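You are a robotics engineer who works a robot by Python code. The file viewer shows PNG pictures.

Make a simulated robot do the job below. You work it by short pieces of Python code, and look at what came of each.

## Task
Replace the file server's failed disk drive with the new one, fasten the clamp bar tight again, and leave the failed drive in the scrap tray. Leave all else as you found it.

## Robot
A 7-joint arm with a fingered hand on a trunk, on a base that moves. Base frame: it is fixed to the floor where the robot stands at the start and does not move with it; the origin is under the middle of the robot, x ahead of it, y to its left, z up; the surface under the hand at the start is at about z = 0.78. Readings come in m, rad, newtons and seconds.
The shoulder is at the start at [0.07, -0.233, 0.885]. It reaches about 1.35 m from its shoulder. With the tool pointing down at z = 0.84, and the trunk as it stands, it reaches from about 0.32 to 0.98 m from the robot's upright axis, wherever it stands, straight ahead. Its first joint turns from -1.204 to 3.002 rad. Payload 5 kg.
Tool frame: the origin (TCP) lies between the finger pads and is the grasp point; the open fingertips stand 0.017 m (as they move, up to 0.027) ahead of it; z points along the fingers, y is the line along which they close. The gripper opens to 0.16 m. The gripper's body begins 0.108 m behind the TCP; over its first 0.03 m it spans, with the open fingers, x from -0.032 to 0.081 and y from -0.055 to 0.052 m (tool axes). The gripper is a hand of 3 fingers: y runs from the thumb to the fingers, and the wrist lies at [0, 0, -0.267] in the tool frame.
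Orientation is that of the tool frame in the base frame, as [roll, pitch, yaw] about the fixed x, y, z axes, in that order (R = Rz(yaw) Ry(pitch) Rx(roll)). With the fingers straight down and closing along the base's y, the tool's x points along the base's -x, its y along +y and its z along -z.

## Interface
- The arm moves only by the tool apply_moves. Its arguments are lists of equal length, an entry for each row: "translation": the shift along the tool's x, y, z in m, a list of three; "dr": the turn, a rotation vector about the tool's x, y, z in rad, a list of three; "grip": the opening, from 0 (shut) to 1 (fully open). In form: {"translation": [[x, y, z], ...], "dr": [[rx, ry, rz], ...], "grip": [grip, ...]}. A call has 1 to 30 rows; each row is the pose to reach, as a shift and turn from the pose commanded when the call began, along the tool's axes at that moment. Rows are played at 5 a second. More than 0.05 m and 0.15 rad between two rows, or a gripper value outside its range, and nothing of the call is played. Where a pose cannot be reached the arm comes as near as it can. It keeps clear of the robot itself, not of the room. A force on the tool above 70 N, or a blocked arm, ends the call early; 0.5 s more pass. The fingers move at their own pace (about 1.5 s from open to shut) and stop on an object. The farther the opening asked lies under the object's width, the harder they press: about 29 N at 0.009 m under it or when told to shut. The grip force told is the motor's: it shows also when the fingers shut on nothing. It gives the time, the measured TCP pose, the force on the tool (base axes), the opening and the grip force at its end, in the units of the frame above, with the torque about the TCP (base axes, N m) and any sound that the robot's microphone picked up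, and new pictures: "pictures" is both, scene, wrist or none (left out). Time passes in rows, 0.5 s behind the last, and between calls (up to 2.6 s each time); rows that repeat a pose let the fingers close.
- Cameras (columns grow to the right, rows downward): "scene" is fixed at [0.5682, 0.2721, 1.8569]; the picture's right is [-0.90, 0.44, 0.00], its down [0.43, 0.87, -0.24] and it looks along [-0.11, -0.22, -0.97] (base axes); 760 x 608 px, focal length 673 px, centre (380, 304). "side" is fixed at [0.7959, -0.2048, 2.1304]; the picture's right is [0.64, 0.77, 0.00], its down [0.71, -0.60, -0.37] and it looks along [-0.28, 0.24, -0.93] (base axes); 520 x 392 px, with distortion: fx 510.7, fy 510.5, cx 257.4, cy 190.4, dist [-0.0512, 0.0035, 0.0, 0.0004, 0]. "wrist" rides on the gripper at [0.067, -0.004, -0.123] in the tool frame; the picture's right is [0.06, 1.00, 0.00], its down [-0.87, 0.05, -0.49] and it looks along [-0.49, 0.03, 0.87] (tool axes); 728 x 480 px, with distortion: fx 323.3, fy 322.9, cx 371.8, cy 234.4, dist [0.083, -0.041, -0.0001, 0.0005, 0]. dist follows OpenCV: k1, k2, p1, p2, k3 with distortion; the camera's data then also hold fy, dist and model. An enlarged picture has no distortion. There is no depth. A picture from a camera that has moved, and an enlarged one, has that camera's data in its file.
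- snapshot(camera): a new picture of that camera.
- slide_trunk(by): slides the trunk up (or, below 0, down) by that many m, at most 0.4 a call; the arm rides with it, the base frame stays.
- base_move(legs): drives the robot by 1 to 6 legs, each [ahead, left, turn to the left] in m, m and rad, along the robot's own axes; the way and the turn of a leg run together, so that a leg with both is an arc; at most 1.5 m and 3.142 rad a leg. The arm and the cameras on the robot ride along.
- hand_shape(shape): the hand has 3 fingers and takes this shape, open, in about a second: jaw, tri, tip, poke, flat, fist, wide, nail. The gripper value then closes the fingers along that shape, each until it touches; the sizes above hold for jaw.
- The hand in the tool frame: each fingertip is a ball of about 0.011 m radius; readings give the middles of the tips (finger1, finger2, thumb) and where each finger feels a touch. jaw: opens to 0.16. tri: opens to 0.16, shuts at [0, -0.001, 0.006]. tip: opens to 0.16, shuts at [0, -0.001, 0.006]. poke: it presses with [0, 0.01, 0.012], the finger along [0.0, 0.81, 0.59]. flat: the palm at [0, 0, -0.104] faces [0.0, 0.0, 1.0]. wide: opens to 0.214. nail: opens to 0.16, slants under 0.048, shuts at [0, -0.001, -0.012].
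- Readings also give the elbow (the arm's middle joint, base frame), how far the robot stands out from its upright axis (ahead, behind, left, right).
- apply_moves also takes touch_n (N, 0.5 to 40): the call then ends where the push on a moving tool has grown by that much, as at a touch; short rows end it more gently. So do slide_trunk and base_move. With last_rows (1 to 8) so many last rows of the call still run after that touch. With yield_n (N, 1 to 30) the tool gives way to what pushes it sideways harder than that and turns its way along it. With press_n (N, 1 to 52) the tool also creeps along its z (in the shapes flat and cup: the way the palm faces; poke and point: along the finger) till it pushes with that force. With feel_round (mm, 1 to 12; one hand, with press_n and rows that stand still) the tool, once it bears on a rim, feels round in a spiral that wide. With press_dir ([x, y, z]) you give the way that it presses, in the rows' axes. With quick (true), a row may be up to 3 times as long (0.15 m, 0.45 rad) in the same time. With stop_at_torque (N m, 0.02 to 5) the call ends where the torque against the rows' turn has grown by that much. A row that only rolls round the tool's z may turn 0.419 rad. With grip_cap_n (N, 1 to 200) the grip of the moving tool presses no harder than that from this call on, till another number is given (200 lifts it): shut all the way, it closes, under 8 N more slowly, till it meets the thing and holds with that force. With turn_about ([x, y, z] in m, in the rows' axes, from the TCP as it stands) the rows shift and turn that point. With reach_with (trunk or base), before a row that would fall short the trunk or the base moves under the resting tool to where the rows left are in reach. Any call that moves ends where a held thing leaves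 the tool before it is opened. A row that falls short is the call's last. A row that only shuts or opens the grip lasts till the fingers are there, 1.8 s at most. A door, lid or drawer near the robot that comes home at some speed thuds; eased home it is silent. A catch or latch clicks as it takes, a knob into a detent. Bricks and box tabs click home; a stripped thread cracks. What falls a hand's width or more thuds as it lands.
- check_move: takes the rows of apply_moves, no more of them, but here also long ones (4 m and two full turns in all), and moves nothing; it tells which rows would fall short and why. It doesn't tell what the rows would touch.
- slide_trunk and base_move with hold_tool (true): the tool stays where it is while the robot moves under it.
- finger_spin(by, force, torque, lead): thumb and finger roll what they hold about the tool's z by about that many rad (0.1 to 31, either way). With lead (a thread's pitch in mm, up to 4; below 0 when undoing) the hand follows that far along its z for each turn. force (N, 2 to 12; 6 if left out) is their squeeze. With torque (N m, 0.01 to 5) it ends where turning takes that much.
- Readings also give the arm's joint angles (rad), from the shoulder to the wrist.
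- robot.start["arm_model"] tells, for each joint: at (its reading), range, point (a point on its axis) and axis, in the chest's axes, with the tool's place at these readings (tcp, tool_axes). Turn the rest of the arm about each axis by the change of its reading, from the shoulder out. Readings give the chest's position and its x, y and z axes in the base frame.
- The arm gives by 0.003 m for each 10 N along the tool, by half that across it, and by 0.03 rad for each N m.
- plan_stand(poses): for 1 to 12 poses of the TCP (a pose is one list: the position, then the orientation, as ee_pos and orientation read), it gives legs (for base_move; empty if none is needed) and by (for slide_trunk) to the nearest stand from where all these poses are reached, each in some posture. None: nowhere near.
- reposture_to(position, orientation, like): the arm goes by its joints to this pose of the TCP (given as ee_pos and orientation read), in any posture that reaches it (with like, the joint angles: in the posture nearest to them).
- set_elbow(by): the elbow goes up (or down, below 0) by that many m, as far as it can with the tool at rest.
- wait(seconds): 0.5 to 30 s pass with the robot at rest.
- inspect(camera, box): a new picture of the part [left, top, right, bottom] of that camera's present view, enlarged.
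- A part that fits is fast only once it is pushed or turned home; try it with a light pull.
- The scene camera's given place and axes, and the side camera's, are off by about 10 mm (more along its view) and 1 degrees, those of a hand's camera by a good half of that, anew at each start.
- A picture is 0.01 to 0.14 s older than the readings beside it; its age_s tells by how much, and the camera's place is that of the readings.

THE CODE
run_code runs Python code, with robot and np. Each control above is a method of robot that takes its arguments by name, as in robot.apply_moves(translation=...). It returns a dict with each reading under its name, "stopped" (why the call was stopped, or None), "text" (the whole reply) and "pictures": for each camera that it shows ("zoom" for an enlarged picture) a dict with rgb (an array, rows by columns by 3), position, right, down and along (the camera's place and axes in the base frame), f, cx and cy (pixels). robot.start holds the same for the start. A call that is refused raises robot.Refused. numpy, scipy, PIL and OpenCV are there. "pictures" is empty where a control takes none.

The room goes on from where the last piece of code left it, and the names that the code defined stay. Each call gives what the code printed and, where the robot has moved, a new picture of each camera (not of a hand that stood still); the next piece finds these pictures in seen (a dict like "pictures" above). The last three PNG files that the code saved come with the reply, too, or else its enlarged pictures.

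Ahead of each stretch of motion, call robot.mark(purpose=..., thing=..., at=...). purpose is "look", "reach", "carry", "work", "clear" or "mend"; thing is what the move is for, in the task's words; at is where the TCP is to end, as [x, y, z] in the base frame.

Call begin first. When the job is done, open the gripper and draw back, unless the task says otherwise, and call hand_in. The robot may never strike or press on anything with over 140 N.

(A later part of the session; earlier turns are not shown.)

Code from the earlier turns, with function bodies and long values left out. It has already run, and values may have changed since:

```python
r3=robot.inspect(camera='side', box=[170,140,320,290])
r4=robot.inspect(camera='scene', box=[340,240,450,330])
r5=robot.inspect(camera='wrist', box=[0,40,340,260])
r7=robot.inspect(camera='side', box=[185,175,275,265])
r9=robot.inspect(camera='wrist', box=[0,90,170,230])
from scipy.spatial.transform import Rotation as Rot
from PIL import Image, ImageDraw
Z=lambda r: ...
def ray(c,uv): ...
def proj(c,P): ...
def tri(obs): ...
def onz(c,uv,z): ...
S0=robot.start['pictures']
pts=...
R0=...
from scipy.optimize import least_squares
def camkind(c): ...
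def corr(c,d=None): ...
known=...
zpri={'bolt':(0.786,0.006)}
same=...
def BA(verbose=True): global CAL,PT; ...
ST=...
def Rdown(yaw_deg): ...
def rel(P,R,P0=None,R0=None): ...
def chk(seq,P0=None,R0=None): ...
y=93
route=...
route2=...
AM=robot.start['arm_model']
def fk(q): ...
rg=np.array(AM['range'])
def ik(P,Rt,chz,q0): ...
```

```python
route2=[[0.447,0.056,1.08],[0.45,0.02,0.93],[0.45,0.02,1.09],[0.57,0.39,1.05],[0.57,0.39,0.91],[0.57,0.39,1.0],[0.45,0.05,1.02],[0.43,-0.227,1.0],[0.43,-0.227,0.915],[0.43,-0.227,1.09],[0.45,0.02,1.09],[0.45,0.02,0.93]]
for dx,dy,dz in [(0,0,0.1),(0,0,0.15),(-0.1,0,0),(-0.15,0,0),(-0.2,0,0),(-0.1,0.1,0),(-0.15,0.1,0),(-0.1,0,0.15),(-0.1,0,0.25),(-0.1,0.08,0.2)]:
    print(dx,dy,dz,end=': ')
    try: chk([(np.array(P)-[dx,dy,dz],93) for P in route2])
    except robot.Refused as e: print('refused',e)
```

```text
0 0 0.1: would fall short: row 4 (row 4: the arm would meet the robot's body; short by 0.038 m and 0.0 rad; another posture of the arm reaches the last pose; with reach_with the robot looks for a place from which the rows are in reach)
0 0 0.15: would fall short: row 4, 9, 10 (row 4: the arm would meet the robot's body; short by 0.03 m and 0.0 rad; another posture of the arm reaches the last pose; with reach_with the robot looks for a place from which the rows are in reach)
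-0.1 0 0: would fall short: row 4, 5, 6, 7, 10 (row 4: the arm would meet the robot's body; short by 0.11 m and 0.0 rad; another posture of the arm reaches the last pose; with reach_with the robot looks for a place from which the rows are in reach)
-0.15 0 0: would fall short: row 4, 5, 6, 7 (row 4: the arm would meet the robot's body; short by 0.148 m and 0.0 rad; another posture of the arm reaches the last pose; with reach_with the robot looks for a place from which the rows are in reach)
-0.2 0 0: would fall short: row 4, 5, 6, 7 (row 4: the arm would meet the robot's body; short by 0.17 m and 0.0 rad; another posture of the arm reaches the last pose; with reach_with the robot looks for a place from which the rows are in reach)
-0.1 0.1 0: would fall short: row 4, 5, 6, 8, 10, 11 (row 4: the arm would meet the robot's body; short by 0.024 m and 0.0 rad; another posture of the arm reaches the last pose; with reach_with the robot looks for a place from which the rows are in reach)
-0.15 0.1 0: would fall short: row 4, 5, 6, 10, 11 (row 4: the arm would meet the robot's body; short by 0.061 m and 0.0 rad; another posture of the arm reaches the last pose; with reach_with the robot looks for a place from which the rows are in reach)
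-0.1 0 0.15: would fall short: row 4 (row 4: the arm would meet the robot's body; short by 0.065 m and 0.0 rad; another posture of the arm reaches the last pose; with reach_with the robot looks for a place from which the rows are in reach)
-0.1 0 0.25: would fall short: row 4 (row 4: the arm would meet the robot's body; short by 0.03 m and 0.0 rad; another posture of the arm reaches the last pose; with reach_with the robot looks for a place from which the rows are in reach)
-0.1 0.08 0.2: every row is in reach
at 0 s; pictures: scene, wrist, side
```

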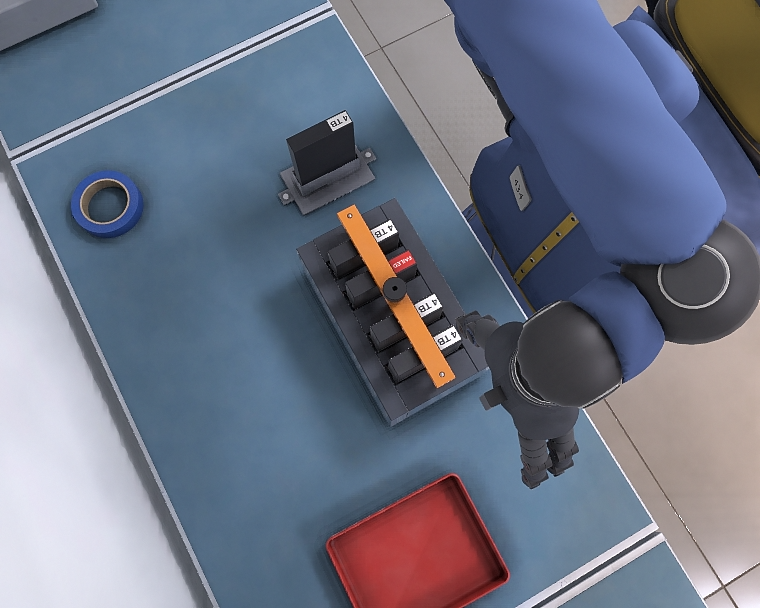

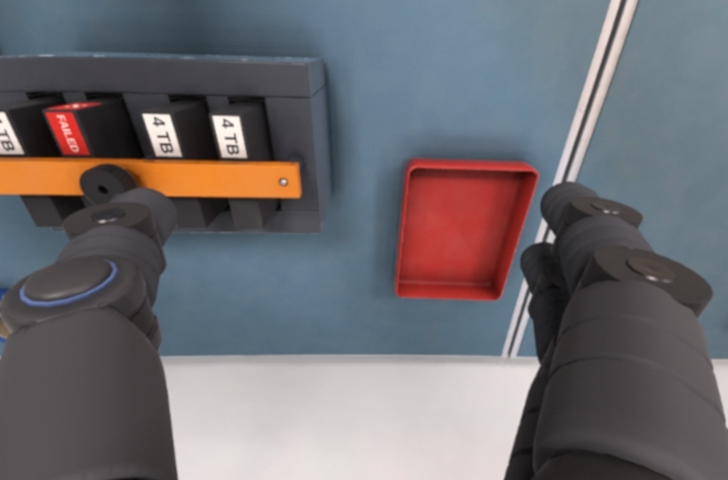

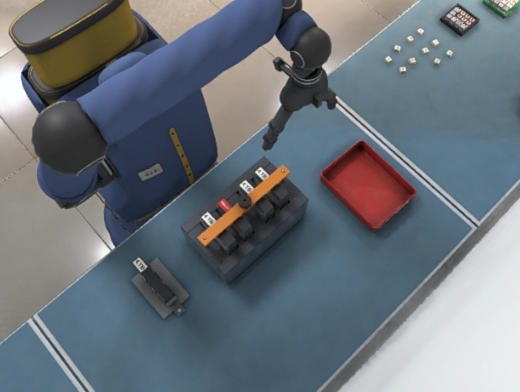

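```python
route2=[[0.447,0.056,1.08],[0.45,0.02,0.935],[0.45,0.02,1.11],[0.55,0.12,1.10],[0.56,0.27,1.04],[0.56,0.375,0.97],[0.56,0.375,0.905],[0.56,0.375,0.97],[0.50,0.2,1.03],[0.45,-0.05,1.03],[0.43,-0.227,0.99],[0.43,-0.227,0.915],[0.43,-0.227,0.99],[0.435,-0.17,1.08],[0.44,-0.12,1.11],[0.45,0.02,1.11],[0.45,0.02,0.93]]
for dx,dy,dz in [(0,0,0.08),(0,0,0.1),(0,0,0.12),(0,0,0.14)]:
    print(dx,dy,dz,end=': ')
    try: chk([(np.array(P)-[dx,dy,dz],93) for P in route2])
    except robot.Refused as e: print('refused',e)
q=np.clip(AM['at'],rg[:,0]+.01,rg[:,1]-.01)
for P in route2:
    q,e=ik(np.array(P),Rdown(93),0.885+0.11,q);print(P,q.round(2),round(e,3),(fk(q)[2][3]+[0,0,0.995]).round(2))
```

```text
0 0 0.08: every row is in reach
0 0 0.1: every row is in reach
0 0 0.12: would fall short: row 12 (row 12: joint 1, 4 at its end (1 is at the shoulder); short by 0.02 m and 0.0 rad; another posture of the arm reaches the last pose; with reach_with the robot looks for a place from which the rows are in reach)
0 0 0.14: would fall short: row 12 (row 12: joint 1, 4 at its end (1 is at the shoulder); short by 0.039 m and 0.0 rad; another posture of the arm reaches the last pose; with reach_with the robot looks for a place from which the rows are in reach)
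[0.447, 0.056, 1.08] [ 2.65  0.34 -1.75  2.09 -1.14  0.96  0.26] 0.0 [ 0.33 -0.39  1.47]
[0.45, 0.02, 0.935] [ 2.45  0.39 -1.77  2.31 -1.09  0.69  0.39] 0.0 [ 0.41 -0.41  1.4 ]
[0.45, 0.02, 1.11] [ 2.71  0.39 -1.8   2.08 -1.18  1.02  0.16] 0.0 [ 0.3  -0.41  1.48]
[0.55, 0.12, 1.1] [ 2.65  0.17 -1.92  1.81 -1.13  1.    0.06] 0.0 [ 0.34 -0.29  1.48]
[0.56, 0.27, 1.04] [ 2.55 -0.08 -1.88  1.64 -1.06  0.95  0.19] 0.0 [ 0.39 -0.15  1.45]
[0.56, 0.375, 0.97] [ 2.45 -0.26 -1.87  1.49 -1.04  0.89  0.24] 0.001 [ 0.41 -0.05  1.4 ]
[0.56, 0.375, 0.905] [ 2.36 -0.26 -1.86  1.54 -1.04  0.77  0.28] 0.001 [ 0.45 -0.05  1.37]
[0.56, 0.375, 0.97] [ 2.45 -0.26 -1.87  1.49 -1.04  0.89  0.24] 0.001 [ 0.41 -0.05  1.4 ]
[0.5, 0.2, 1.03] [ 2.55  0.07 -1.79  1.88 -1.07  0.88  0.3 ] 0.0 [ 0.39 -0.24  1.46]
[0.45, -0.05, 1.03] [ 2.62  0.53 -1.8   2.26 -1.18  0.89  0.19] 0.0 [ 0.33 -0.48  1.43]
[0.43, -0.227, 0.99] [ 2.73  0.85 -1.98  2.43 -1.34  0.85 -0.1 ] 0.001 [ 0.24 -0.63  1.35]
[0.43, -0.227, 0.915] [ 2.97  0.66 -2.5   2.51 -0.86  0.7  -0.02] 0.222 [ 0.18 -0.56  1.44]
[0.43, -0.227, 0.99] [ 2.73  0.85 -1.98  2.43 -1.34  0.85 -0.1 ] 0.001 [ 0.24 -0.63  1.35]
[0.435, -0.17, 1.08] [ 2.82  0.7  -1.96  2.28 -1.33  1.   -0.12] 0.001 [ 0.22 -0.57  1.42]
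[0.44, -0.12, 1.11] [ 2.82  0.61 -1.93  2.2  -1.3   1.05 -0.07] 0.0 [ 0.23 -0.52  1.45]
[0.45, 0.02, 1.11] [ 2.71  0.39 -1.8   2.08 -1.18  1.02  0.16] 0.0 [ 0.3  -0.41  1.48]
[0.45, 0.02, 0.93] [ 2.44  0.39 -1.77  2.31 -1.09  0.68  0.39] 0.0 [ 0.42 -0.41  1.4 ]
at 0 s; pictures: scene, wrist, side
```

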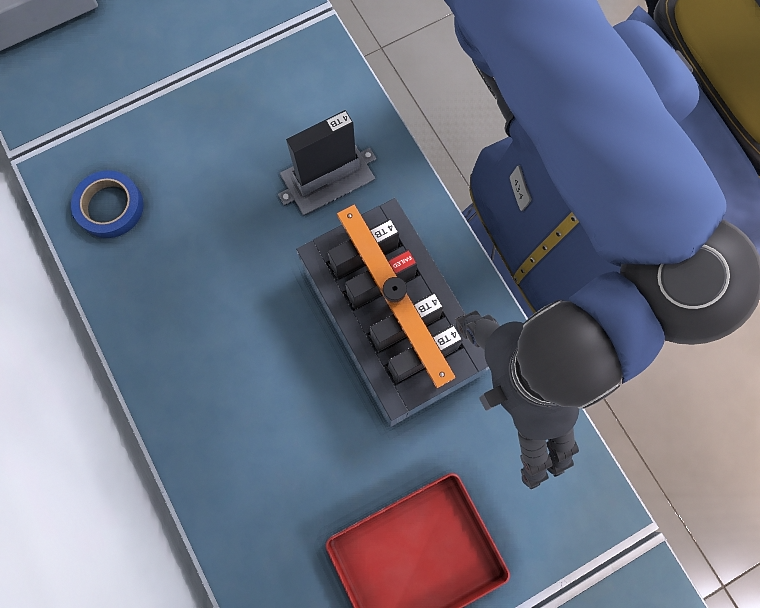

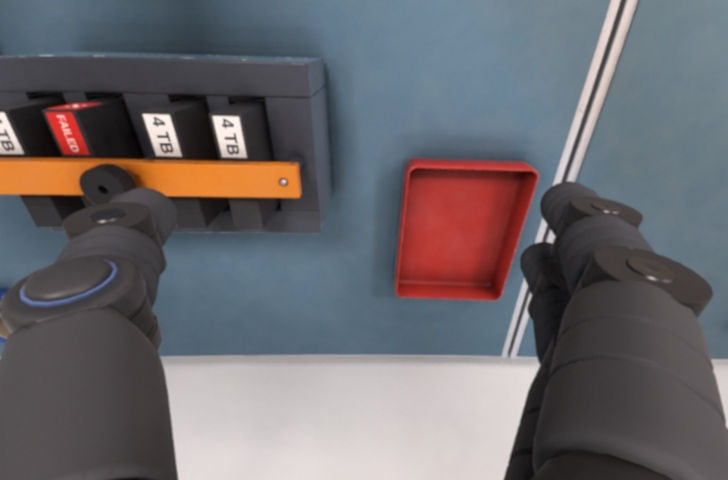

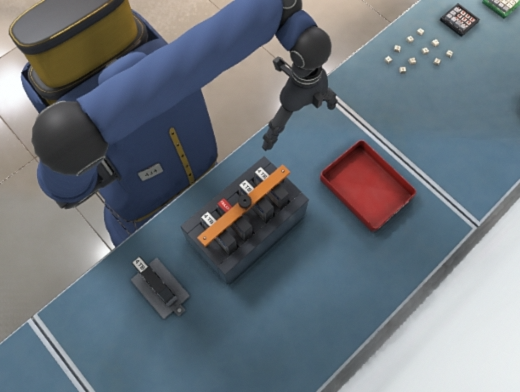

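```python
from scipy.spatial.transform import Slerp
def upd(r):
    if 'ee_pos' in r:
        ST['last']=r; ST['cmdP']=np.array(r['ee_pos']); ST['cmdR']=Rot.from_euler('xyz',r['orientation'])
    return r
def show(r,full=False):
    if full: print(r['text']); return
    keys=['t:','ee_pos','orientation','force','moment','finger_gap','gripper_force','fingertips']
    skip=['elbow','trunk travel','robot x','stands out','chest','shape','at ']
    print(' | '.join(l for l in r['text'].split('\n') if not any(l.startswith(s) for s in skip)))
def plan(wps,R=None,grip=None,step=0.04,blend=0.03,rspan=(0,1),gspan=(0,1),n=None,ease=True):
    P0=ST['cmdP'];R0=ST['cmdR']; R=R0 if R is None else R
    g0=ST['grip']; g1=g0 if grip is None else grip
    W=[P0]+[np.array(w,float) for w in wps]; dense=[W[0]]
    for i in range(1,len(W)-1):
        a,b,c=W[i-1],W[i],W[i+1]; la,lc=np.linalg.norm(a-b),np.linalg.norm(c-b)
        bl=blend[i-1] if hasattr(blend,'__len__') else blend
        p=b+(a-b)*min(bl/la,0.5); q=b+(c-b)*min(bl/lc,0.5)
        for t in np.linspace(0,1,12): dense.append((1-t)**2*p+2*t*(1-t)*b+t*t*q)
    dense.append(W[-1]); dense=np.array(dense)
    s=np.concatenate([[0],np.cumsum(np.linalg.norm(np.diff(dense,axis=0),axis=1)+1e-9)]); L=s[-1]
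    ang=(R0.inv()*R).magnitude()
    def prof(n):
        v=np.ones(n)
        if ease and n>=4: v[0]=0.5; v[-1]=0.35; v[-2]=0.7
        return np.cumsum(v)/v.sum()
    if n is None:
        n=1
        while True:
            du=np.diff(np.r_[0,prof(n)]).max()
            if du*L<=step and du*ang/(rspan[1]-rspan[0])<=0.14: break
            n+=1
    sl=Slerp([0,1],Rot.concatenate([R0,R])); T=[];D=[];G=[]
    for u in prof(n):
        P=np.array([np.interp(u*L,s,dense[:,k]) for k in range(3)])
        t,d=rel(P,sl(np.clip((u-rspan[0])/(rspan[1]-rspan[0]),0,1))); T.append(t);D.append(d)
        G.append(float(g0+(g1-g0)*np.clip((u-gspan[0])/(gspan[1]-gspan[0]),0,1)))
    return dict(translation=T,dr=D,grip=G)
def go(wps,R=None,grip=None,step=0.04,blend=0.03,rspan=(0,1),gspan=(0,1),n=None,ease=True,check=True,**kw):
    rows=plan(wps,R,grip,step,blend,rspan,gspan,n,ease)
    if check:
        c=robot.check_move(**rows)
        if 'every row' not in c['text']: print('NOT RUN',c['text']); raise RuntimeError('reach')
    r=upd(robot.apply_moves(**rows,**kw)); ST['grip']=rows['grip'][-1]; show(r); return r
def setgrip(g,nrows=1,**kw):
    r=upd(robot.apply_moves(translation=[[0,0,0]]*nrows,dr=[[0,0,0]]*nrows,grip=[g]*nrows,**kw)); ST['grip']=g; show(r); return r
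YAW=93.0
robot.mark(purpose='reach',thing='clamp nut',at=[0.447,0.056,1.06])
show(upd(robot.slide_trunk(by=0.08)),True)
show(upd(robot.hand_shape(shape='tip')))
r=go([[0.447,0.056,1.06]],R=Rdown(YAW),grip=0.42,pictures='both')
```

```text
t: 1.6
ee_pos: [0.4097, 0.2513, 1.1827]
orientation: [3.141, -0.004, 3.141]
force: [0.5, 0.1, 0.0]
moment: [-0.01, 0.03, -0.01]
finger_gap: 0.1596
gripper_force: 0.1
shape: jaw
fingertips: [[0.0147, 0.0895, 0.006], [-0.0143, 0.09, 0.0061], [0.0006, -0.0925, 0.0052]]
joint angles: [2.714, -0.026, -1.595, 1.581, -1.464, 1.141, 1.662]
elbow: [0.3038, -0.1807, 1.4755]
trunk travel left (down, up): [-0.355, 0.585]
robot x, y, heading: [-0.0006, 0.0006, -0.006]
stands out: [0.464, 0.28, 0.354, 0.305]
chest position: [0.0021, -0.0009, 0.964]
chest axes: [[1.0, 0.0, -0.0028], [0.0, 1.0, 0.0008], [0.0028, -0.0008, 1.0]]
t: 2.5 | ee_pos: [0.4095, 0.2514, 1.183] | orientation: [3.141, -0.002, 3.141] | force: [-0.4, -0.4, 0.0] | moment: [0.01, -0.02, 0.01] | finger_gap: 0.1596 | gripper_force: 0.0 | fingertips: [[0.0147, 0.0895, 0.006], [-0.0143, 0.09, 0.0061], [0.0006, -0.0925, 0.0052]] | joint angles: [2.714, -0.026, -1.595, 1.581, -1.464, 1.141, 1.662]
t: 6.3 | ee_pos: [0.4469, 0.0551, 1.0606] | orientation: [-3.141, -0.002, -1.517] | force: [0.1, -0.8, 0.8] | moment: [-0.02, -0.01, -0.01] | finger_gap: 0.0668 | gripper_force: 0.1 | fingertips: [[0.0145, 0.0443, 0.007], [-0.0152, 0.0443, 0.0066], [0.0, -0.0451, 0.0049]] | joint angles: [2.71, 0.328, -1.799, 2.08, -1.086, 1.0, 0.26] | joints allow a turn about the tool's z of: [2.793, -3.316]
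at 6 s; pictures: scene, wrist, side
```

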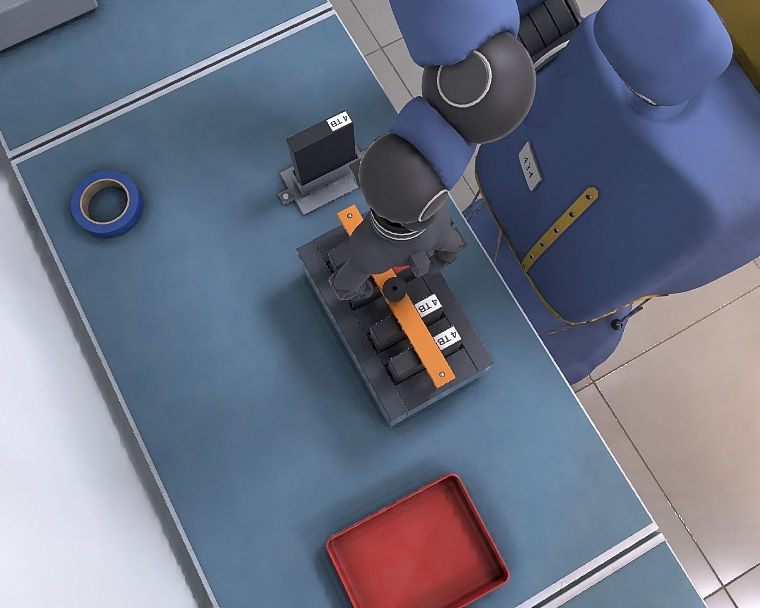

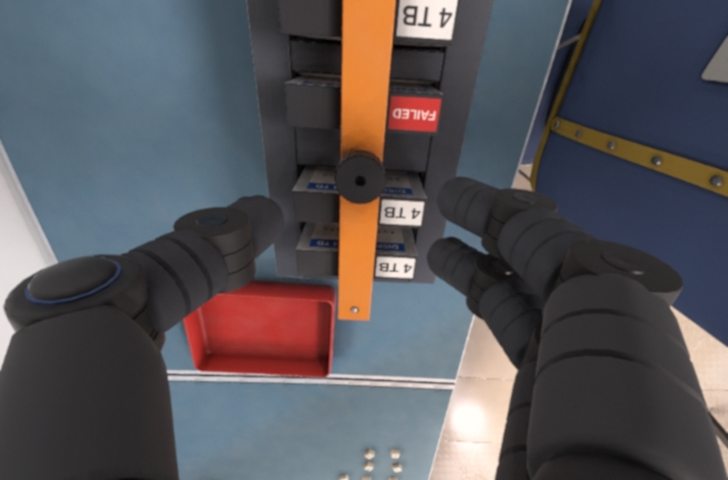

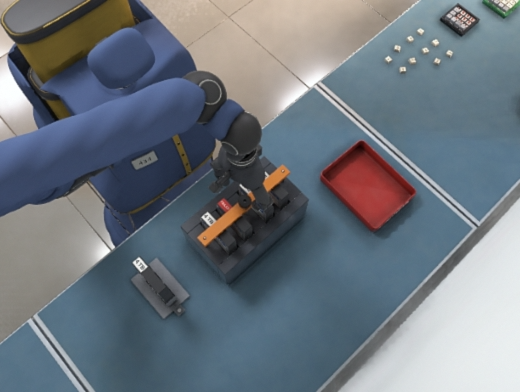

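```python
w1=robot.inspect(camera='wrist', box=[270,60,460,210])
w2=robot.inspect(camera='wrist', box=[265,190,455,330])
w3=robot.inspect(camera='wrist', box=[260,0,480,140])
for w in (w1,w2,w3):
    c=corr(Z(w)); print({n:proj(c,PT[n]).round(0).tolist() for n in PT if 0<proj(c,PT[n])[0]<728 and 0<proj(c,PT[n])[1]<480})
```

```text
{'nut': [360.0, 382.0], 'f_nl': [616.0, 119.0], 'f_nr': [600.0, 223.0]}
{'pinB': [352.0, 412.0], 'd4_nr': [550.0, 300.0], 'box_nr': [620.0, 319.0], 'box_fr': [91.0, 296.0], 'tray_nl': [268.0, 386.0], 'barB_n': [405.0, 442.0], 'barB_f': [298.0, 438.0]}
{'f_nl': [607.0, 326.0], 'f_nr': [591.0, 432.0]}
at 6 s; pictures: 056_zoom.png, 057_zoom.png, 058_zoom.png
```

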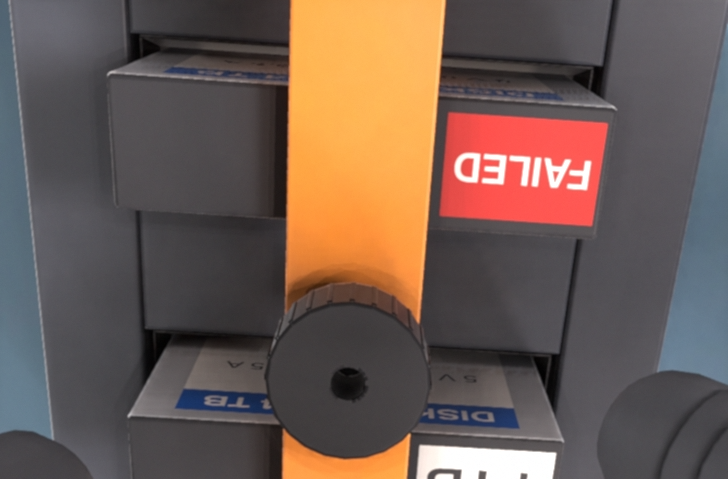

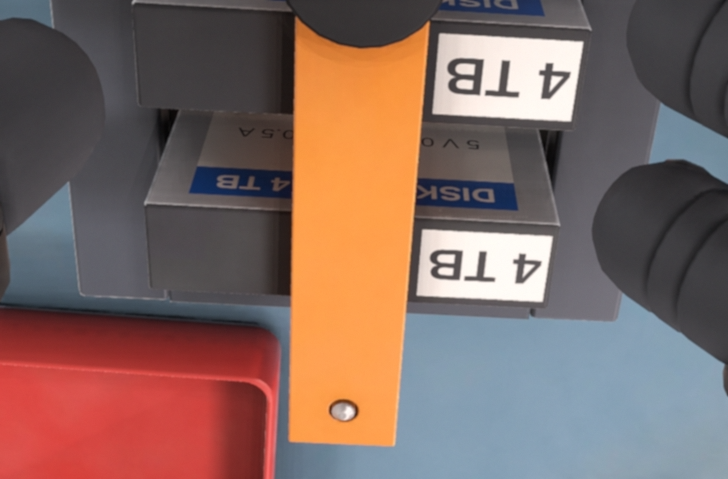

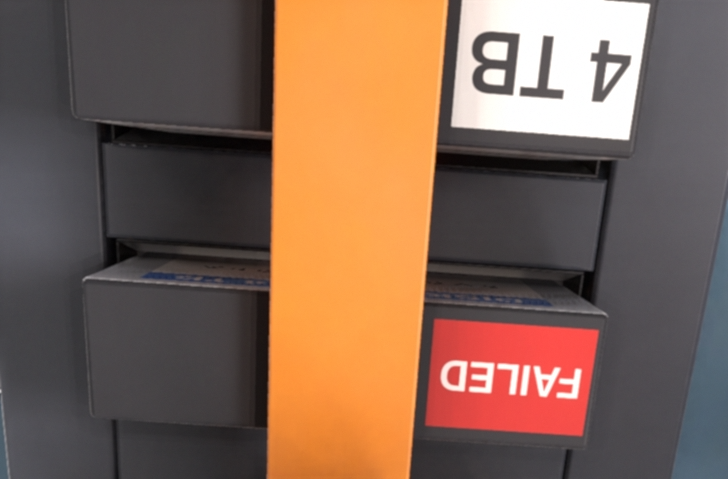

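```python
pts['nut'].append((Z(w1),(348,383)))
pts['f_nl'].append((Z(w1),(608,123))); pts['f_nr'].append((Z(w1),(592,226)))
pts['pinB'].append((Z(w2),(343,410))); pts['d4_nr'].append((Z(w2),(543,303)))
pts['box_nr'].append((Z(w2),(616,320)))
pts['box_fr']=[(Z(r3),(426,154)),(Z(r5),(683,414)),(Z(w2),(80,295))]
pts['barB_n'].append((Z(w2),(394,445))); pts['barB_f'].append((Z(w2),(289,441)))
pts['tray_nl'].append((Z(w2),(265,388)))
pts['fd_fl']=[(Z(w1),(108,73)),(Z(r4),(44,286)),(Z(r7),(322,251))]
pts['fd_fr']=[(Z(w1),(116,206)),(Z(r4),(101,390)),(Z(r7),(356,223))]
pts['fd_nl']=[(Z(w1),(617,108)),(Z(r4),(471,61)),(Z(r9),(194,71))]
pts['fd_nr']=[(Z(w1),(596,239)),(Z(r4),(531,161)),(Z(r9),(305,72))]
same+= [('fd_fl','f_nl'),('fd_fr','f_nl'),('fd_nl','f_nl'),('fd_nr','f_nl')]
BA()
c=corr(Z(w1))
print('nut edge',onz(c,(266,378),PT['nut'][2]),onz(c,(430,385),PT['nut'][2]),onz(c,(348,306),PT['nut'][2]),onz(c,(348,457),PT['nut'][2]))
```

```text
resid barB_n wrist [-1.2487  3.868 ]
cost 18.073305300661623
{'scene': array([-0.0064, -0.0023,  0.0032,  0.0062, -0.001 , -0.0051]), 'side': array([ 0.0007, -0.0043,  0.0003,  0.004 ,  0.0064, -0.0033]), 'wrist': array([ 0.0034,  0.0006, -0.0031,  0.0011,  0.0069,  0.0004])}
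pinA [ 0.4555 -0.0711  0.9698] [0.0013 0.0017 0.0037]
pinB [0.4417 0.1843 0.9698] [0.0007 0.0006 0.0037]
nut [0.4485 0.057  0.9921] [0.0008 0.0009 0.0036]
f_nl [0.4022 0.0083 0.9591] [0.0011 0.0012 0.0037]
f_nr [0.401  0.0285 0.9593] [0.0011 0.0011 0.0037]
d4_nr [0.3944 0.1523 0.9592] [0.0009 0.0007 0.0037]
box_nr [0.3569 0.1962 0.9051] [0.0012 0.001  0.004 ]
box_fr [0.5246 0.205  0.9052] [0.0007 0.0007 0.004 ]
box_nl [ 0.373  -0.0915  0.9052] [0.0018 0.002  0.004 ]
new_nl [ 0.3841 -0.2397  0.9397] [0.0022 0.0028 0.0039]
new_nr [ 0.3824 -0.2157  0.9399] [0.0021 0.0027 0.004 ]
new_fl [ 0.4842 -0.2346  0.9396] [0.002  0.0027 0.004 ]
new_fr [ 0.4827 -0.2097  0.9398] [0.0019 0.0025 0.004 ]
bolt [ 0.514  -0.2206  0.7872] [0.0021 0.0027 0.0048]
tray_nl [0.4707 0.3124 0.8189] [0.0012 0.0016 0.005 ]
tray_nr [0.4685 0.4743 0.8188] [0.0019 0.0025 0.005 ]
tray_fl [0.6813 0.3159 0.819 ] [0.0017 0.0017 0.005 ]
tray_fr [0.6782 0.4798 0.8189] [0.0024 0.0028 0.005 ]
barB_n [0.4271 0.1963 0.968 ] [0.0008 0.0007 0.0037]
barB_f [0.455  0.1974 0.9685] [0.0006 0.0005 0.0037]
barA_n [ 0.4419 -0.0837  0.9682] [0.0014 0.0018 0.0037]
barA_f [ 0.4695 -0.0822  0.9684] [0.0013 0.0017 0.0037]
fd_fl [0.5016 0.0111 0.9589] [0.0008 0.0011 0.0037]
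fd_fr [0.5004 0.0362 0.9588] [0.0008 0.0009 0.0037]
fd_nl [0.4009 0.0058 0.9585] [0.0011 0.0013 0.0037]
fd_nr [0.3995 0.031  0.9592] [0.0011 0.0011 0.0037]
nut edge [0.4645 0.0578 0.9921] [0.433  0.0556 0.9921] [0.4502 0.0421 0.9921] [0.4472 0.0725 0.9921]
at 6 s; pictures: none, as the robot has not moved
```

```python
def draw(c,items,fn,scale=1):
    im=Image.fromarray(c['rgb']).convert('RGB'); d=ImageDraw.Draw(im); cc=corr(c)
    for Ps,col in items:
        uv=[tuple(proj(cc,P)) for P in Ps]
        if len(uv)==1: u,v=uv[0]; d.line([u-4,v,u+4,v],fill=col); d.line([u,v-4,u,v+4],fill=col)
        else: d.line(uv,fill=col)
    im.save(fn)
def circ(C,r,z): return [np.array([C[0]+r*np.cos(a),C[1]+r*np.sin(a),z]) for a in np.linspace(0,2*np.pi,50)]
N=PT['nut']
it=[(circ(N,0.0158,N[2]),'lime'),(circ(N,0.0158,N[2]-0.014),'yellow'),(circ(N,0.0158,0.9683),'cyan')]
draw(Z(r9),it,'a.png');draw(Z(r4),it,'b.png');draw(Z(w1),it,'c.png')
```

```text
at 6 s; pictures: a.png, b.png, c.png
```

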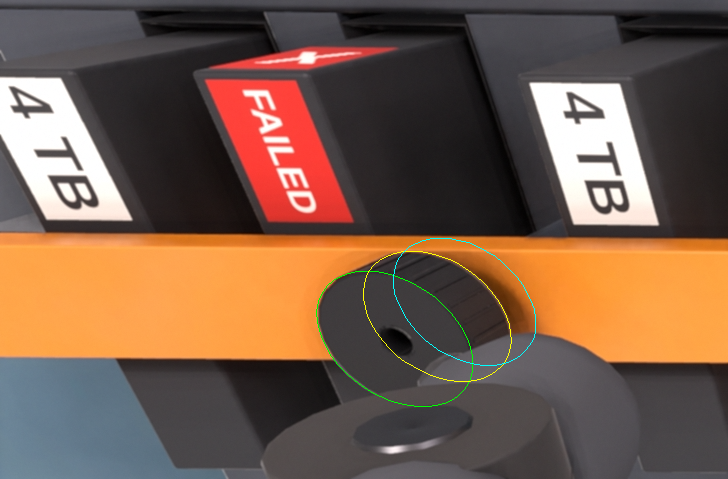

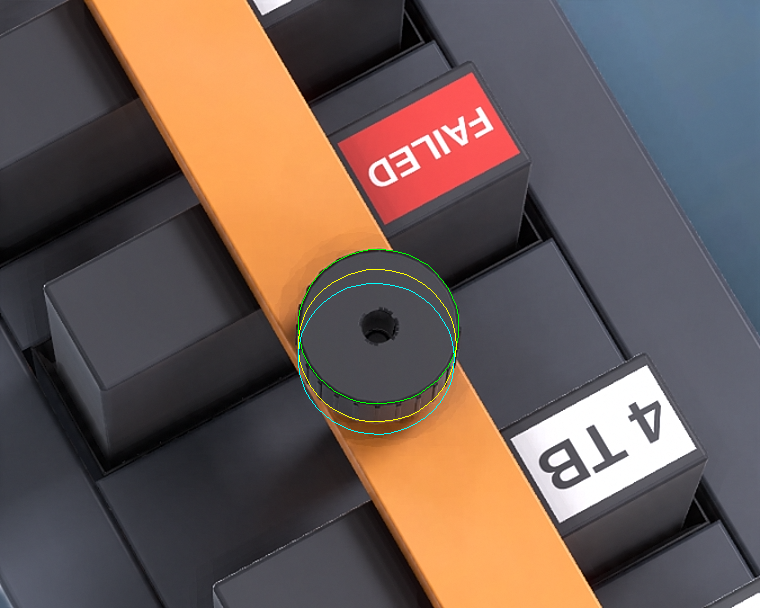

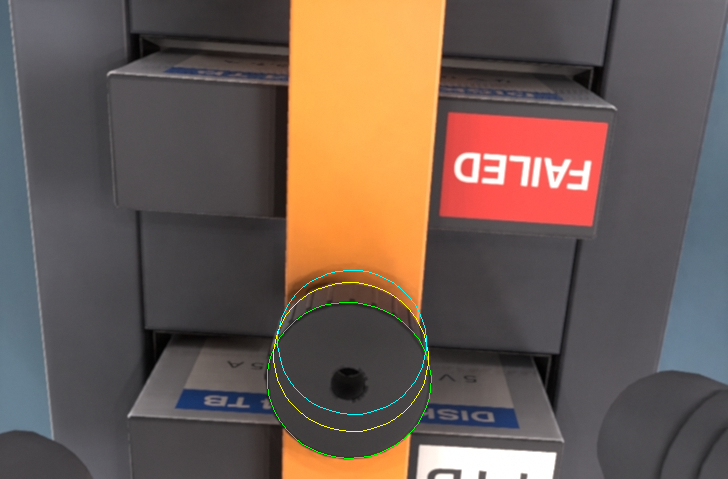

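```python
robot.mark(purpose='reach',thing='clamp nut',at=[0.4485,0.057,0.991])
r=go([[0.4485,0.057,1.03],[0.4485,0.057,0.991]],R=Rdown(YAW),grip=0.30,step=0.025,gspan=(0,0.6))
w4=robot.inspect(camera='wrist', box=[250,120,470,300])
s1=robot.inspect(camera='scene', box=[340,240,450,330])
s2=robot.inspect(camera='side', box=[205,160,285,230])
def toolP(p,r=None):
    r=ST['last'] if r is None else r
    return np.array(r['ee_pos'])+Rot.from_euler('xyz',r['orientation']).apply(p)
def ball(c,P,rad):
    cc=corr(c); a=P-cc['position']; a/=np.linalg.norm(a); u=np.cross(a,[1,0,0]);u/=np.linalg.norm(u);v=np.cross(a,u)
    return [P+rad*(u*np.cos(t)+v*np.sin(t)) for t in np.linspace(0,2*np.pi,40)]
for w,fn in ((w4,'a.png'),(s1,'b.png'),(s2,'c.png')):
    draw(Z(w),it[:2]+[(ball(Z(w),toolP(t),0.011),'red') for t in r['fingertips']],fn)
```

```text
t: 7.4 | ee_pos: [0.4465, 0.0604, 0.9887] | orientation: [-3.141, -0.002, -1.517] | force: [-0.3, 0.8, -0.1] | moment: [0.0, -0.04, -0.01] | finger_gap: 0.0457 | gripper_force: 0.0 | fingertips: [[0.0157, 0.0334, 0.0052], [-0.0149, 0.0321, 0.0059], [-0.0006, -0.0332, 0.0036]] | joint angles: [2.615, 0.323, -1.784, 2.175, -1.035, 0.869, 0.367] | joints allow a turn about the tool's z of: [2.618, -3.491]
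at 7 s; pictures: scene, wrist, side, a.png, b.png, c.png
```

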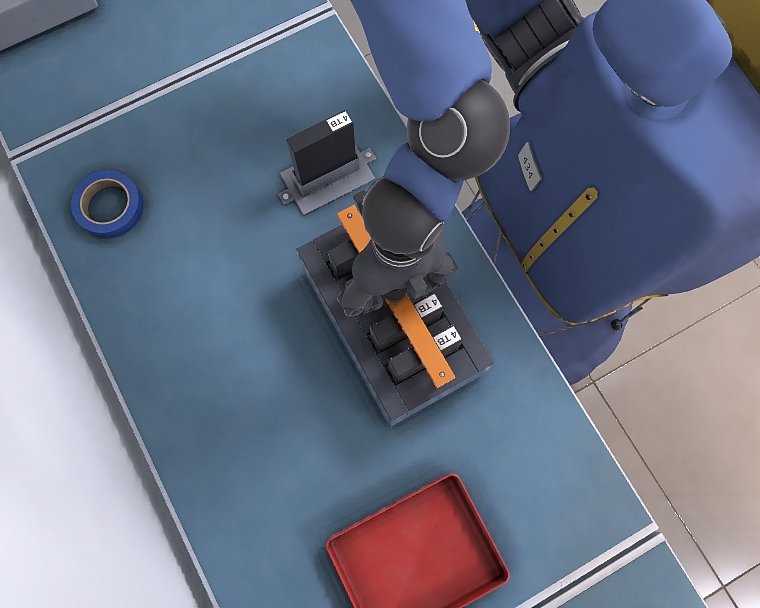

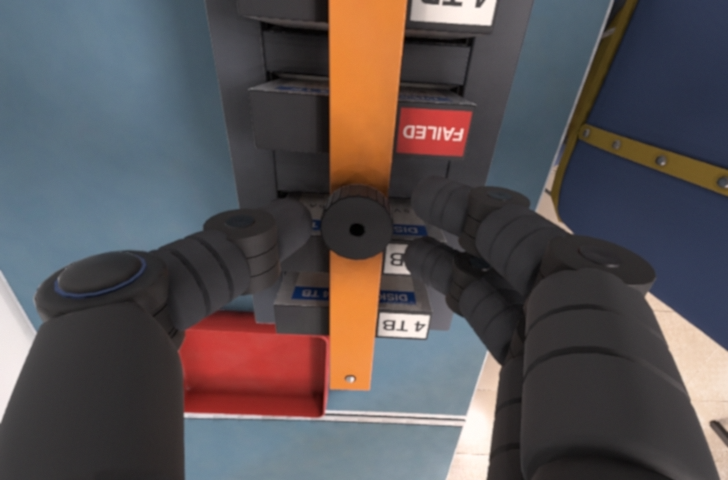

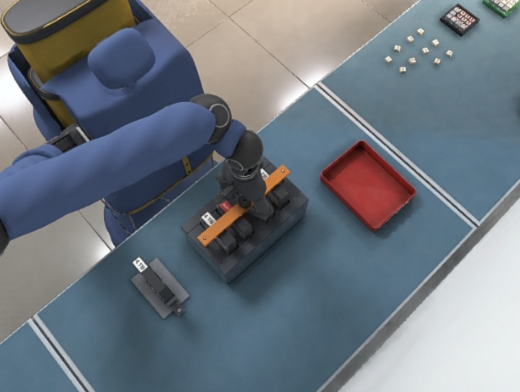

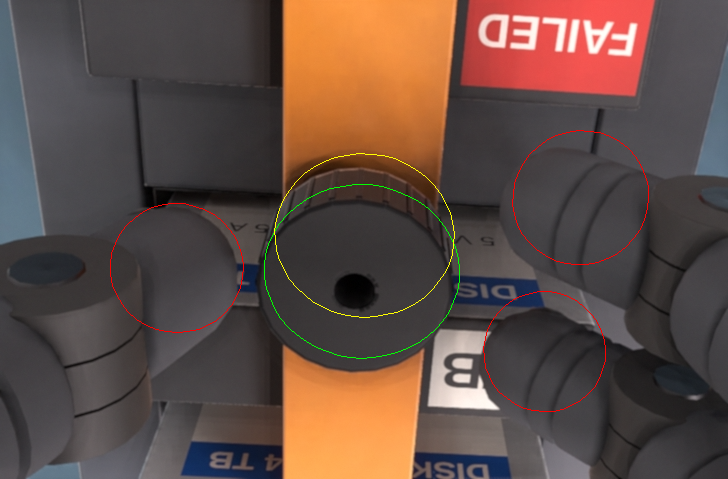

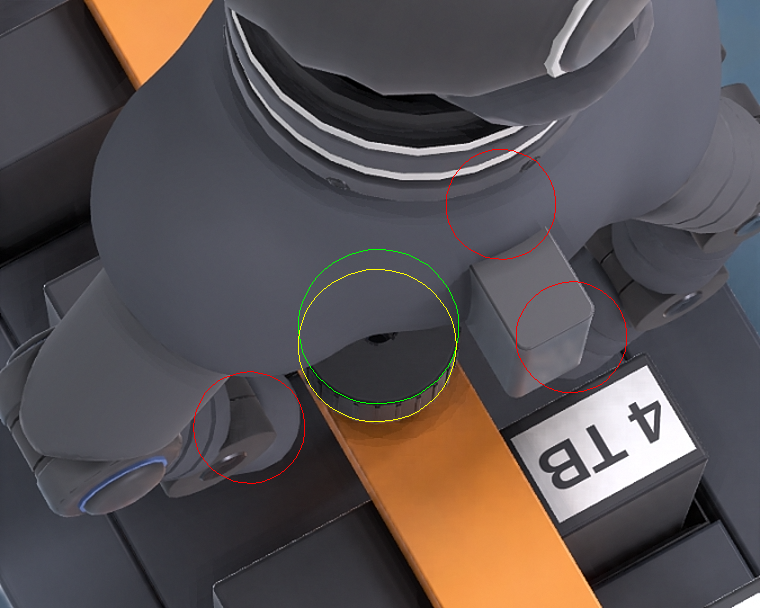

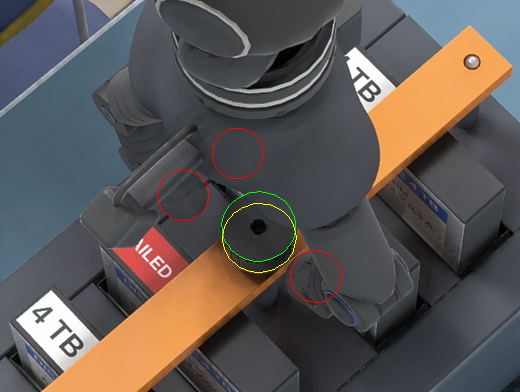

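```python
sn=robot.snapshot(camera='wrist'); print(sn['text']); print({a:b for a,b in sn['pictures']['wrist'].items() if a!='rgb'})
print({a:b for a,b in Z(w4).items() if a!='rgb'})
print({a:b for a,b in seen['wrist'].items() if a!='rgb'})
print(toolP([0.067,-0.004,-0.123]))
c=S0['wrist']; CAMT=R0.T@(c['position']-np.array(robot.start['ee_pos'])); CAMR=R0.T@np.array([c['right'],c['down'],c['along']]).T; print(CAMT,CAMR)
def pose_from_cam(c):
    M=np.array([c['right'],c['down'],c['along']]).T; R=Rot.from_matrix(M@CAMR.T); return np.array(c['position'])-R.apply(CAMT),R
for c in (Z(w1),Z(w4),seen['wrist'],sn['pictures']['wrist']):
    p,R=pose_from_cam(c); print(p,R.as_euler('xyz'))
```

```text
taken
{'position': array([ 0.4544, -0.0064,  1.1138]), 'right': array([-0.9935, -0.1141, -0.0031]), 'down': array([-0.101 ,  0.8661,  0.4895]), 'along': array([-0.0531,  0.4866, -0.872 ]), 'f': 323.3, 'cx': 371.8, 'cy': 234.4, 'fy': 322.9, 'dist': array([ 0.083 , -0.041 , -0.0001,  0.0005,  0.    ]), 'model': 'radial', 'age_s': 0.025}
{'position': array([ 0.4544, -0.0064,  1.1138]), 'right': array([-0.9935, -0.1141, -0.0031]), 'down': array([-0.101 ,  0.8661,  0.4895]), 'along': array([-0.0531,  0.4866, -0.872 ]), 'f': 865.2, 'cx': 394.9, 'cy': 303.6, 'age_s': 0.025}
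{'position': array([ 0.4544, -0.0064,  1.1138]), 'right': array([-0.9935, -0.1141, -0.0031]), 'down': array([-0.101 ,  0.8661,  0.4895]), 'along': array([-0.0531,  0.4866, -0.872 ]), 'f': 323.3, 'cx': 371.8, 'cy': 234.4, 'fy': 322.9, 'dist': array([ 0.083 , -0.041 , -0.0001,  0.0005,  0.    ]), 'model': 'radial', 'age_s': 0.025}
[ 0.454  -0.006   1.1118]
[ 0.0662 -0.0062 -0.1217] [[ 0.0622 -0.8688 -0.4914]
 [ 0.9981  0.0529  0.0327]
 [-0.0024 -0.4925  0.8704]]
[0.4447 0.0536 1.0612] [-3.1384 -0.0024 -1.5184]
[0.4454 0.0591 0.9919] [-3.1359 -0.0031 -1.5187]
[0.4454 0.0591 0.9919] [-3.1359 -0.0031 -1.5187]
[0.4454 0.0591 0.9919] [-3.1359 -0.0031 -1.5187]
at 7 s; pictures: none, as the robot has not moved
```

```python
print(ST['last']['text'])
w5=robot.inspect(camera='wrist', box=[230,50,500,230])
w6=robot.inspect(camera='wrist', box=[240,260,480,420])
p,R,_=fk(ST['last']['joint angles']); print(np.array(ST['last']['chest position'])+np.array(ST['last']['chest axes']).T@p)
p,R,_=fk(robot.start['joint angles']); print(np.array(robot.start['chest position'])+np.array(robot.start['chest axes']).T@p)
```

```text
t: 7.4
ee_pos: [0.4465, 0.0604, 0.9887]
orientation: [-3.141, -0.002, -1.517]
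force: [-0.3, 0.8, -0.1]
moment: [0.0, -0.04, -0.01]
finger_gap: 0.0457
gripper_force: 0.0
shape: tip
fingertips: [[0.0157, 0.0334, 0.0052], [-0.0149, 0.0321, 0.0059], [-0.0006, -0.0332, 0.0036]]
joint angles: [2.615, 0.323, -1.784, 2.175, -1.035, 0.869, 0.367]
elbow: [0.3556, -0.3765, 1.4304]
joints allow a turn about the tool's z of: [2.618, -3.491]
trunk travel left (down, up): [-0.355, 0.585]
robot x, y, heading: [-0.0006, 0.0006, -0.006]
stands out: [0.531, 0.28, 0.28, 0.463]
chest position: [0.0026, -0.0037, 0.9646]
chest axes: [[1.0, -0.0001, -0.0031], [0.0001, 1.0, 0.0023], [0.0031, -0.0023, 1.0]]
[0.4441 0.0587 0.9922]
[0.4064 0.2524 1.1036]
at 7 s; pictures: 066_zoom.png, 067_zoom.png
```

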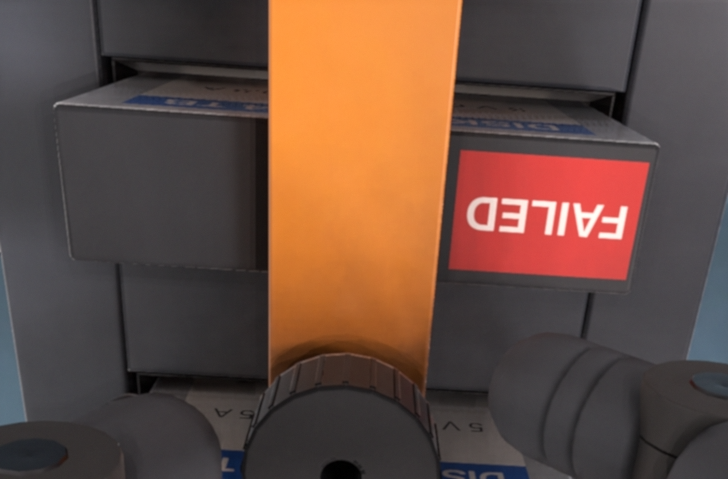

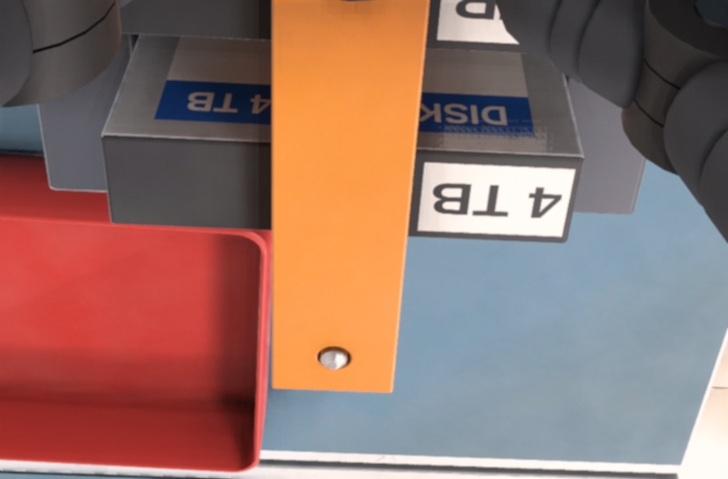

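```python
pts['nut'].append((Z(w4),(356,291)))
for n,uv in {'f_nl':(649,163),'f_nr':(626,279),'fd_fl':(54,105),'fd_fr':(70,260),'fd_nl':(660,145),'fd_nr':(630,293)}.items(): pts[n].append((Z(w5),uv))
for n,uv in {'pinB':(334,357),'barB_n':(392,392),'barB_f':(272,388),'d4_nr':(562,237),'box_fr':(49,188),'box_nr':(633,213)}.items(): pts[n].append((Z(w6),uv))
VIEW={}
def vkey(c): return tuple(np.round(c['position'],4))
def corr(c,d=None):
    if d is None:
        d=CAL[camkind(c)].copy()
        if camkind(c)=='wrist' and vkey(c) in VIEW: d=d+VIEW[vkey(c)]
    M=np.array([c['right'],c['down'],c['along']]).T
    U,_,Vt=np.linalg.svd(M); M=U@Vt
    M2=M@Rot.from_rotvec(d[3:6]).as_matrix()
    o={k:v for k,v in c.items()}
    o['position']=np.array(c['position'])+M@d[:3]
    o['right'],o['down'],o['along']=M2.T
    return o
def BA(verbose=True):
    global CAL,PT,VIEW
    names=list(pts); kinds=['scene','side','wrist']
    views=sorted({vkey(c) for n in names for c,_ in pts[n] if camkind(c)=='wrist'})
    o=18+6*len(views)
    x0=np.concatenate([CAL[k] for k in kinds]+[VIEW.get(v,np.zeros(6)) for v in views]+[PT[n] if n in PT else tri([(corr(c),uv) for c,uv in pts[n]])[0] for n in names])
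    sig={'scene':[.008,.008,.015,.012,.012,.012],'side':[.008,.008,.015,.012,.012,.012],'wrist':[.004,.004,.006,.007,.007,.007]}
    def f(x,det=False):
        D={k:x[6*i:6*i+6] for i,k in enumerate(kinds)}; V={v:x[18+6*i:24+6*i] for i,v in enumerate(views)}; P={n:x[o+3*i:o+3+3*i] for i,n in enumerate(names)}
        res=[D[k]/sig[k] for k in kinds]+[V[v]/[.001,.001,.001,.002,.002,.002] for v in views]; cache={}
        def cc(c):
            if id(c) not in cache:
                d=D[camkind(c)]
                if camkind(c)=='wrist': d=d+V[vkey(c)]
                cache[id(c)]=corr(c,d)
            return cache[id(c)]
        for n in names:
            for c,uv in pts[n]:
                e=proj(cc(c),P[n])-uv
                s=np.hypot(1.2,0.0003*c['f']/np.linalg.norm(P[n]-c['position']))*(2 if n.startswith('tray') else 1)
                res.append(e/s)
                if det and np.linalg.norm(e/s)>2: print('  resid',n,camkind(c),e)
        for c,uv,Pk,s in known: res.append((proj(cc(c),Pk)-uv)/s)
        for n,(z,s) in zpri.items(): res.append([(P[n][2]-z)/s])
        for a,b in same: res.append([(P[a][2]-P[b][2])/0.0005])
        return np.concatenate(res)
    s=least_squares(f,x0,x_scale=0.01,max_nfev=15)
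    CAL={k:s.x[6*i:6*i+6] for i,k in enumerate(kinds)}; VIEW={v:s.x[18+6*i:24+6*i] for i,v in enumerate(views)}; PT={n:s.x[o+3*i:o+3+3*i] for i,n in enumerate(names)}
    sd=np.sqrt(np.diag(np.linalg.inv(s.jac.T@s.jac)))
    if verbose:
        f(s.x,True); print('cost',s.cost); print(CAL); print(VIEW)
        for i,n in enumerate(names): print(n,PT[n],sd[o+3*i:o+3+3*i])
BA()
N=PT['nut']
it=[(circ(N,0.0158,N[2]),'lime'),(circ(N,0.0158,N[2]-0.014),'yellow')]
def intool(c,P):
    # point in the tool frame, by way of the wrist camera's own mount
    cc=corr(c); M=np.array([cc['right'],cc['down'],cc['along']]).T; pc=M.T@(P-cc['position'])
    d=CAL['wrist']; return np.array([0.067,-0.004,-0.123])+CAMR@(d[:3]+Rot.from_rotvec(d[3:]).apply(pc))
print('nut in tool',intool(Z(w4),N))
def tool2px(c,p):
    d=CAL['wrist']; pc=Rot.from_rotvec(d[3:]).inv().apply(CAMR.T@(np.array(p)-[0.067,-0.004,-0.123])-d[:3])
    c2=dict(c); c2.update(position=np.zeros(3),right=np.array([1.,0,0]),down=np.array([0,1.,0]),along=np.array([0,0,1.])); return proj(c2,pc)
def tool2w(c,p):
    d=CAL['wrist']; pc=Rot.from_rotvec(d[3:]).inv().apply(CAMR.T@(np.array(p)-[0.067,-0.004,-0.123])-d[:3])
    cc=corr(c); M=np.array([cc['right'],cc['down'],cc['along']]).T; return cc['position']+M@pc
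draw(Z(w4),it+[(ball(Z(w4),tool2w(Z(w4),t),0.011),'red') for t in [[0.015,0.0328,0.0056],[-0.015,0.0328,0.0056],[0,-0.0335,0.0042]]],'a.png')
```

```text
resid barB_n wrist [-1.3987  3.2527]
cost 30.011291513280778
{'scene': array([-0.0064, -0.0021,  0.0056,  0.0059, -0.0002, -0.0051]), 'side': array([ 0.0011, -0.0051,  0.0039,  0.0041,  0.0064, -0.0035]), 'wrist': array([ 0.0037,  0.0003, -0.0027,  0.0003,  0.0075,  0.0009])}
{(np.float64(0.344), np.float64(0.2461), np.float64(1.2244)): array([-0.0002,  0.0003, -0.0005, -0.0002,  0.0001,  0.0009]), (np.float64(0.454), np.float64(-0.0119), np.float64(1.183)): array([-0.0002,  0.0009,  0.0005, -0.0004, -0.0004, -0.001 ]), (np.float64(0.4544), np.float64(-0.0064), np.float64(1.1138)): array([ 0.0006, -0.0011, -0.0001,  0.0006,  0.0009,  0.0002])}
pinA [ 0.4551 -0.0698  0.9701] [0.0015 0.0019 0.0034]
pinB [0.4415 0.1848 0.97  ] [0.0009 0.0008 0.0033]
nut [0.4482 0.0579 0.9926] [0.0011 0.0012 0.0033]
f_nl [0.402  0.0095 0.9596] [0.0013 0.0015 0.0033]
f_nr [0.4009 0.0295 0.9598] [0.0013 0.0014 0.0034]
d4_nr [0.3943 0.1529 0.9596] [0.0011 0.001  0.0034]
box_nr [0.3567 0.1966 0.9058] [0.0013 0.0011 0.0036]
box_fr [0.5243 0.2055 0.9059] [0.001  0.001  0.0036]
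box_nl [ 0.3729 -0.09    0.9059] [0.0019 0.0021 0.0036]
new_nl [ 0.3839 -0.2379  0.9402] [0.0023 0.0029 0.0036]
new_nr [ 0.3823 -0.214   0.9403] [0.0022 0.0027 0.0036]
new_fl [ 0.4837 -0.2327  0.9401] [0.0021 0.0028 0.0036]
new_fr [ 0.4822 -0.2079  0.9402] [0.002  0.0027 0.0036]
bolt [ 0.5134 -0.2188  0.7878] [0.0023 0.0028 0.0045]
tray_nl [0.4704 0.3123 0.821 ] [0.0013 0.0014 0.0044]
tray_nr [0.4683 0.4738 0.8209] [0.0018 0.0022 0.0044]
tray_fl [0.6803 0.316  0.8211] [0.0019 0.0017 0.0044]
tray_fr [0.6774 0.4792 0.821 ] [0.0024 0.0027 0.0044]
barB_n [0.4268 0.1967 0.9687] [0.001  0.0009 0.0033]
barB_f [0.4547 0.1979 0.9692] [0.0009 0.0008 0.0033]
barA_n [ 0.4416 -0.0822  0.9688] [0.0016 0.0019 0.0033]
barA_f [ 0.4691 -0.0808  0.969 ] [0.0015 0.0019 0.0033]
fd_fl [0.5011 0.0122 0.9595] [0.0012 0.0014 0.0034]
fd_fr [0.4999 0.0373 0.9595] [0.0011 0.0013 0.0034]
fd_nl [0.4008 0.0068 0.9591] [0.0013 0.0015 0.0034]
fd_nr [0.3994 0.0319 0.9597] [0.0013 0.0014 0.0034]
nut in tool [ 0.001  -0.0012 -0.0026]
at 7 s; pictures: a.png
```

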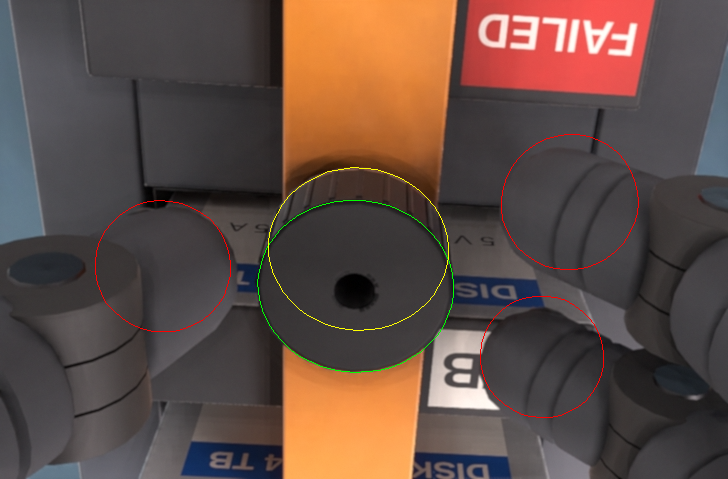

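```python
robot.mark(purpose='work',thing='clamp nut',at=[0.4485,0.058,0.995])
r=upd(robot.apply_moves(translation=[[0.0005,-0.002,-0.001]],dr=[[0,0,0]],grip=[0.235])); ST['grip']=0.235; show(r)
wa=robot.inspect(camera='wrist', box=[250,120,470,300])
r=upd(robot.finger_spin(by=-12.57,force=10,lead=-1.5)); show(r,True)
wb=robot.inspect(camera='wrist', box=[250,120,470,300])
```

```text
t: 8.1 | ee_pos: [0.45, 0.0607, 0.991] | orientation: [-3.141, 0.0, -1.517] | force: [1.1, 0.2, 0.3] | moment: [-0.01, 0.01, 0.01] | finger_gap: 0.0345 | gripper_force: 0.1 | fingertips: [[0.015, 0.0253, 0.0047], [-0.0157, 0.0271, 0.005], [0.0, -0.0251, 0.0044]] | touch: [-, -, [0.0013, -0.0139, 0.0035]] | joint angles: [2.615, 0.323, -1.789, 2.168, -1.038, 0.871, 0.358] | joints allow a turn about the tool's z of: [2.618, -3.491]
t: 59.1
ee_pos: [0.4477, 0.0592, 0.9941]
orientation: [-3.129, -0.01, 1.623]
force: [-0.1, 0.2, -0.8]
mean force: [0.03, -0.26, 0.1]
moment: [0.01, 0.01, -0.01]
finger_gap: 0.0339
gripper_force: 0.2
shape: tip
fingertips: [[0.0148, 0.0283, 0.0066], [-0.0147, 0.0283, 0.006], [-0.0001, -0.0291, 0.0043]]
joint angles: [2.4, 0.344, -1.536, 2.152, -1.328, 0.824, -2.833]
elbow: [0.4337, -0.3883, 1.3605]
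trunk travel left (down, up): [-0.355, 0.585]
robot x, y, heading: [-0.0006, 0.0006, -0.006]
stands out: [0.531, 0.28, 0.28, 0.465]
chest position: [0.0025, -0.0029, 0.9648]
chest axes: [[1.0, 0.0, -0.0033], [0.0, 1.0, 0.0023], [0.0033, -0.0023, 1.0]]
fingers rolled: -12.566
strokes: 5
at 59 s; pictures: scene, wrist, side, 069_zoom.png, 071_zoom.png
```

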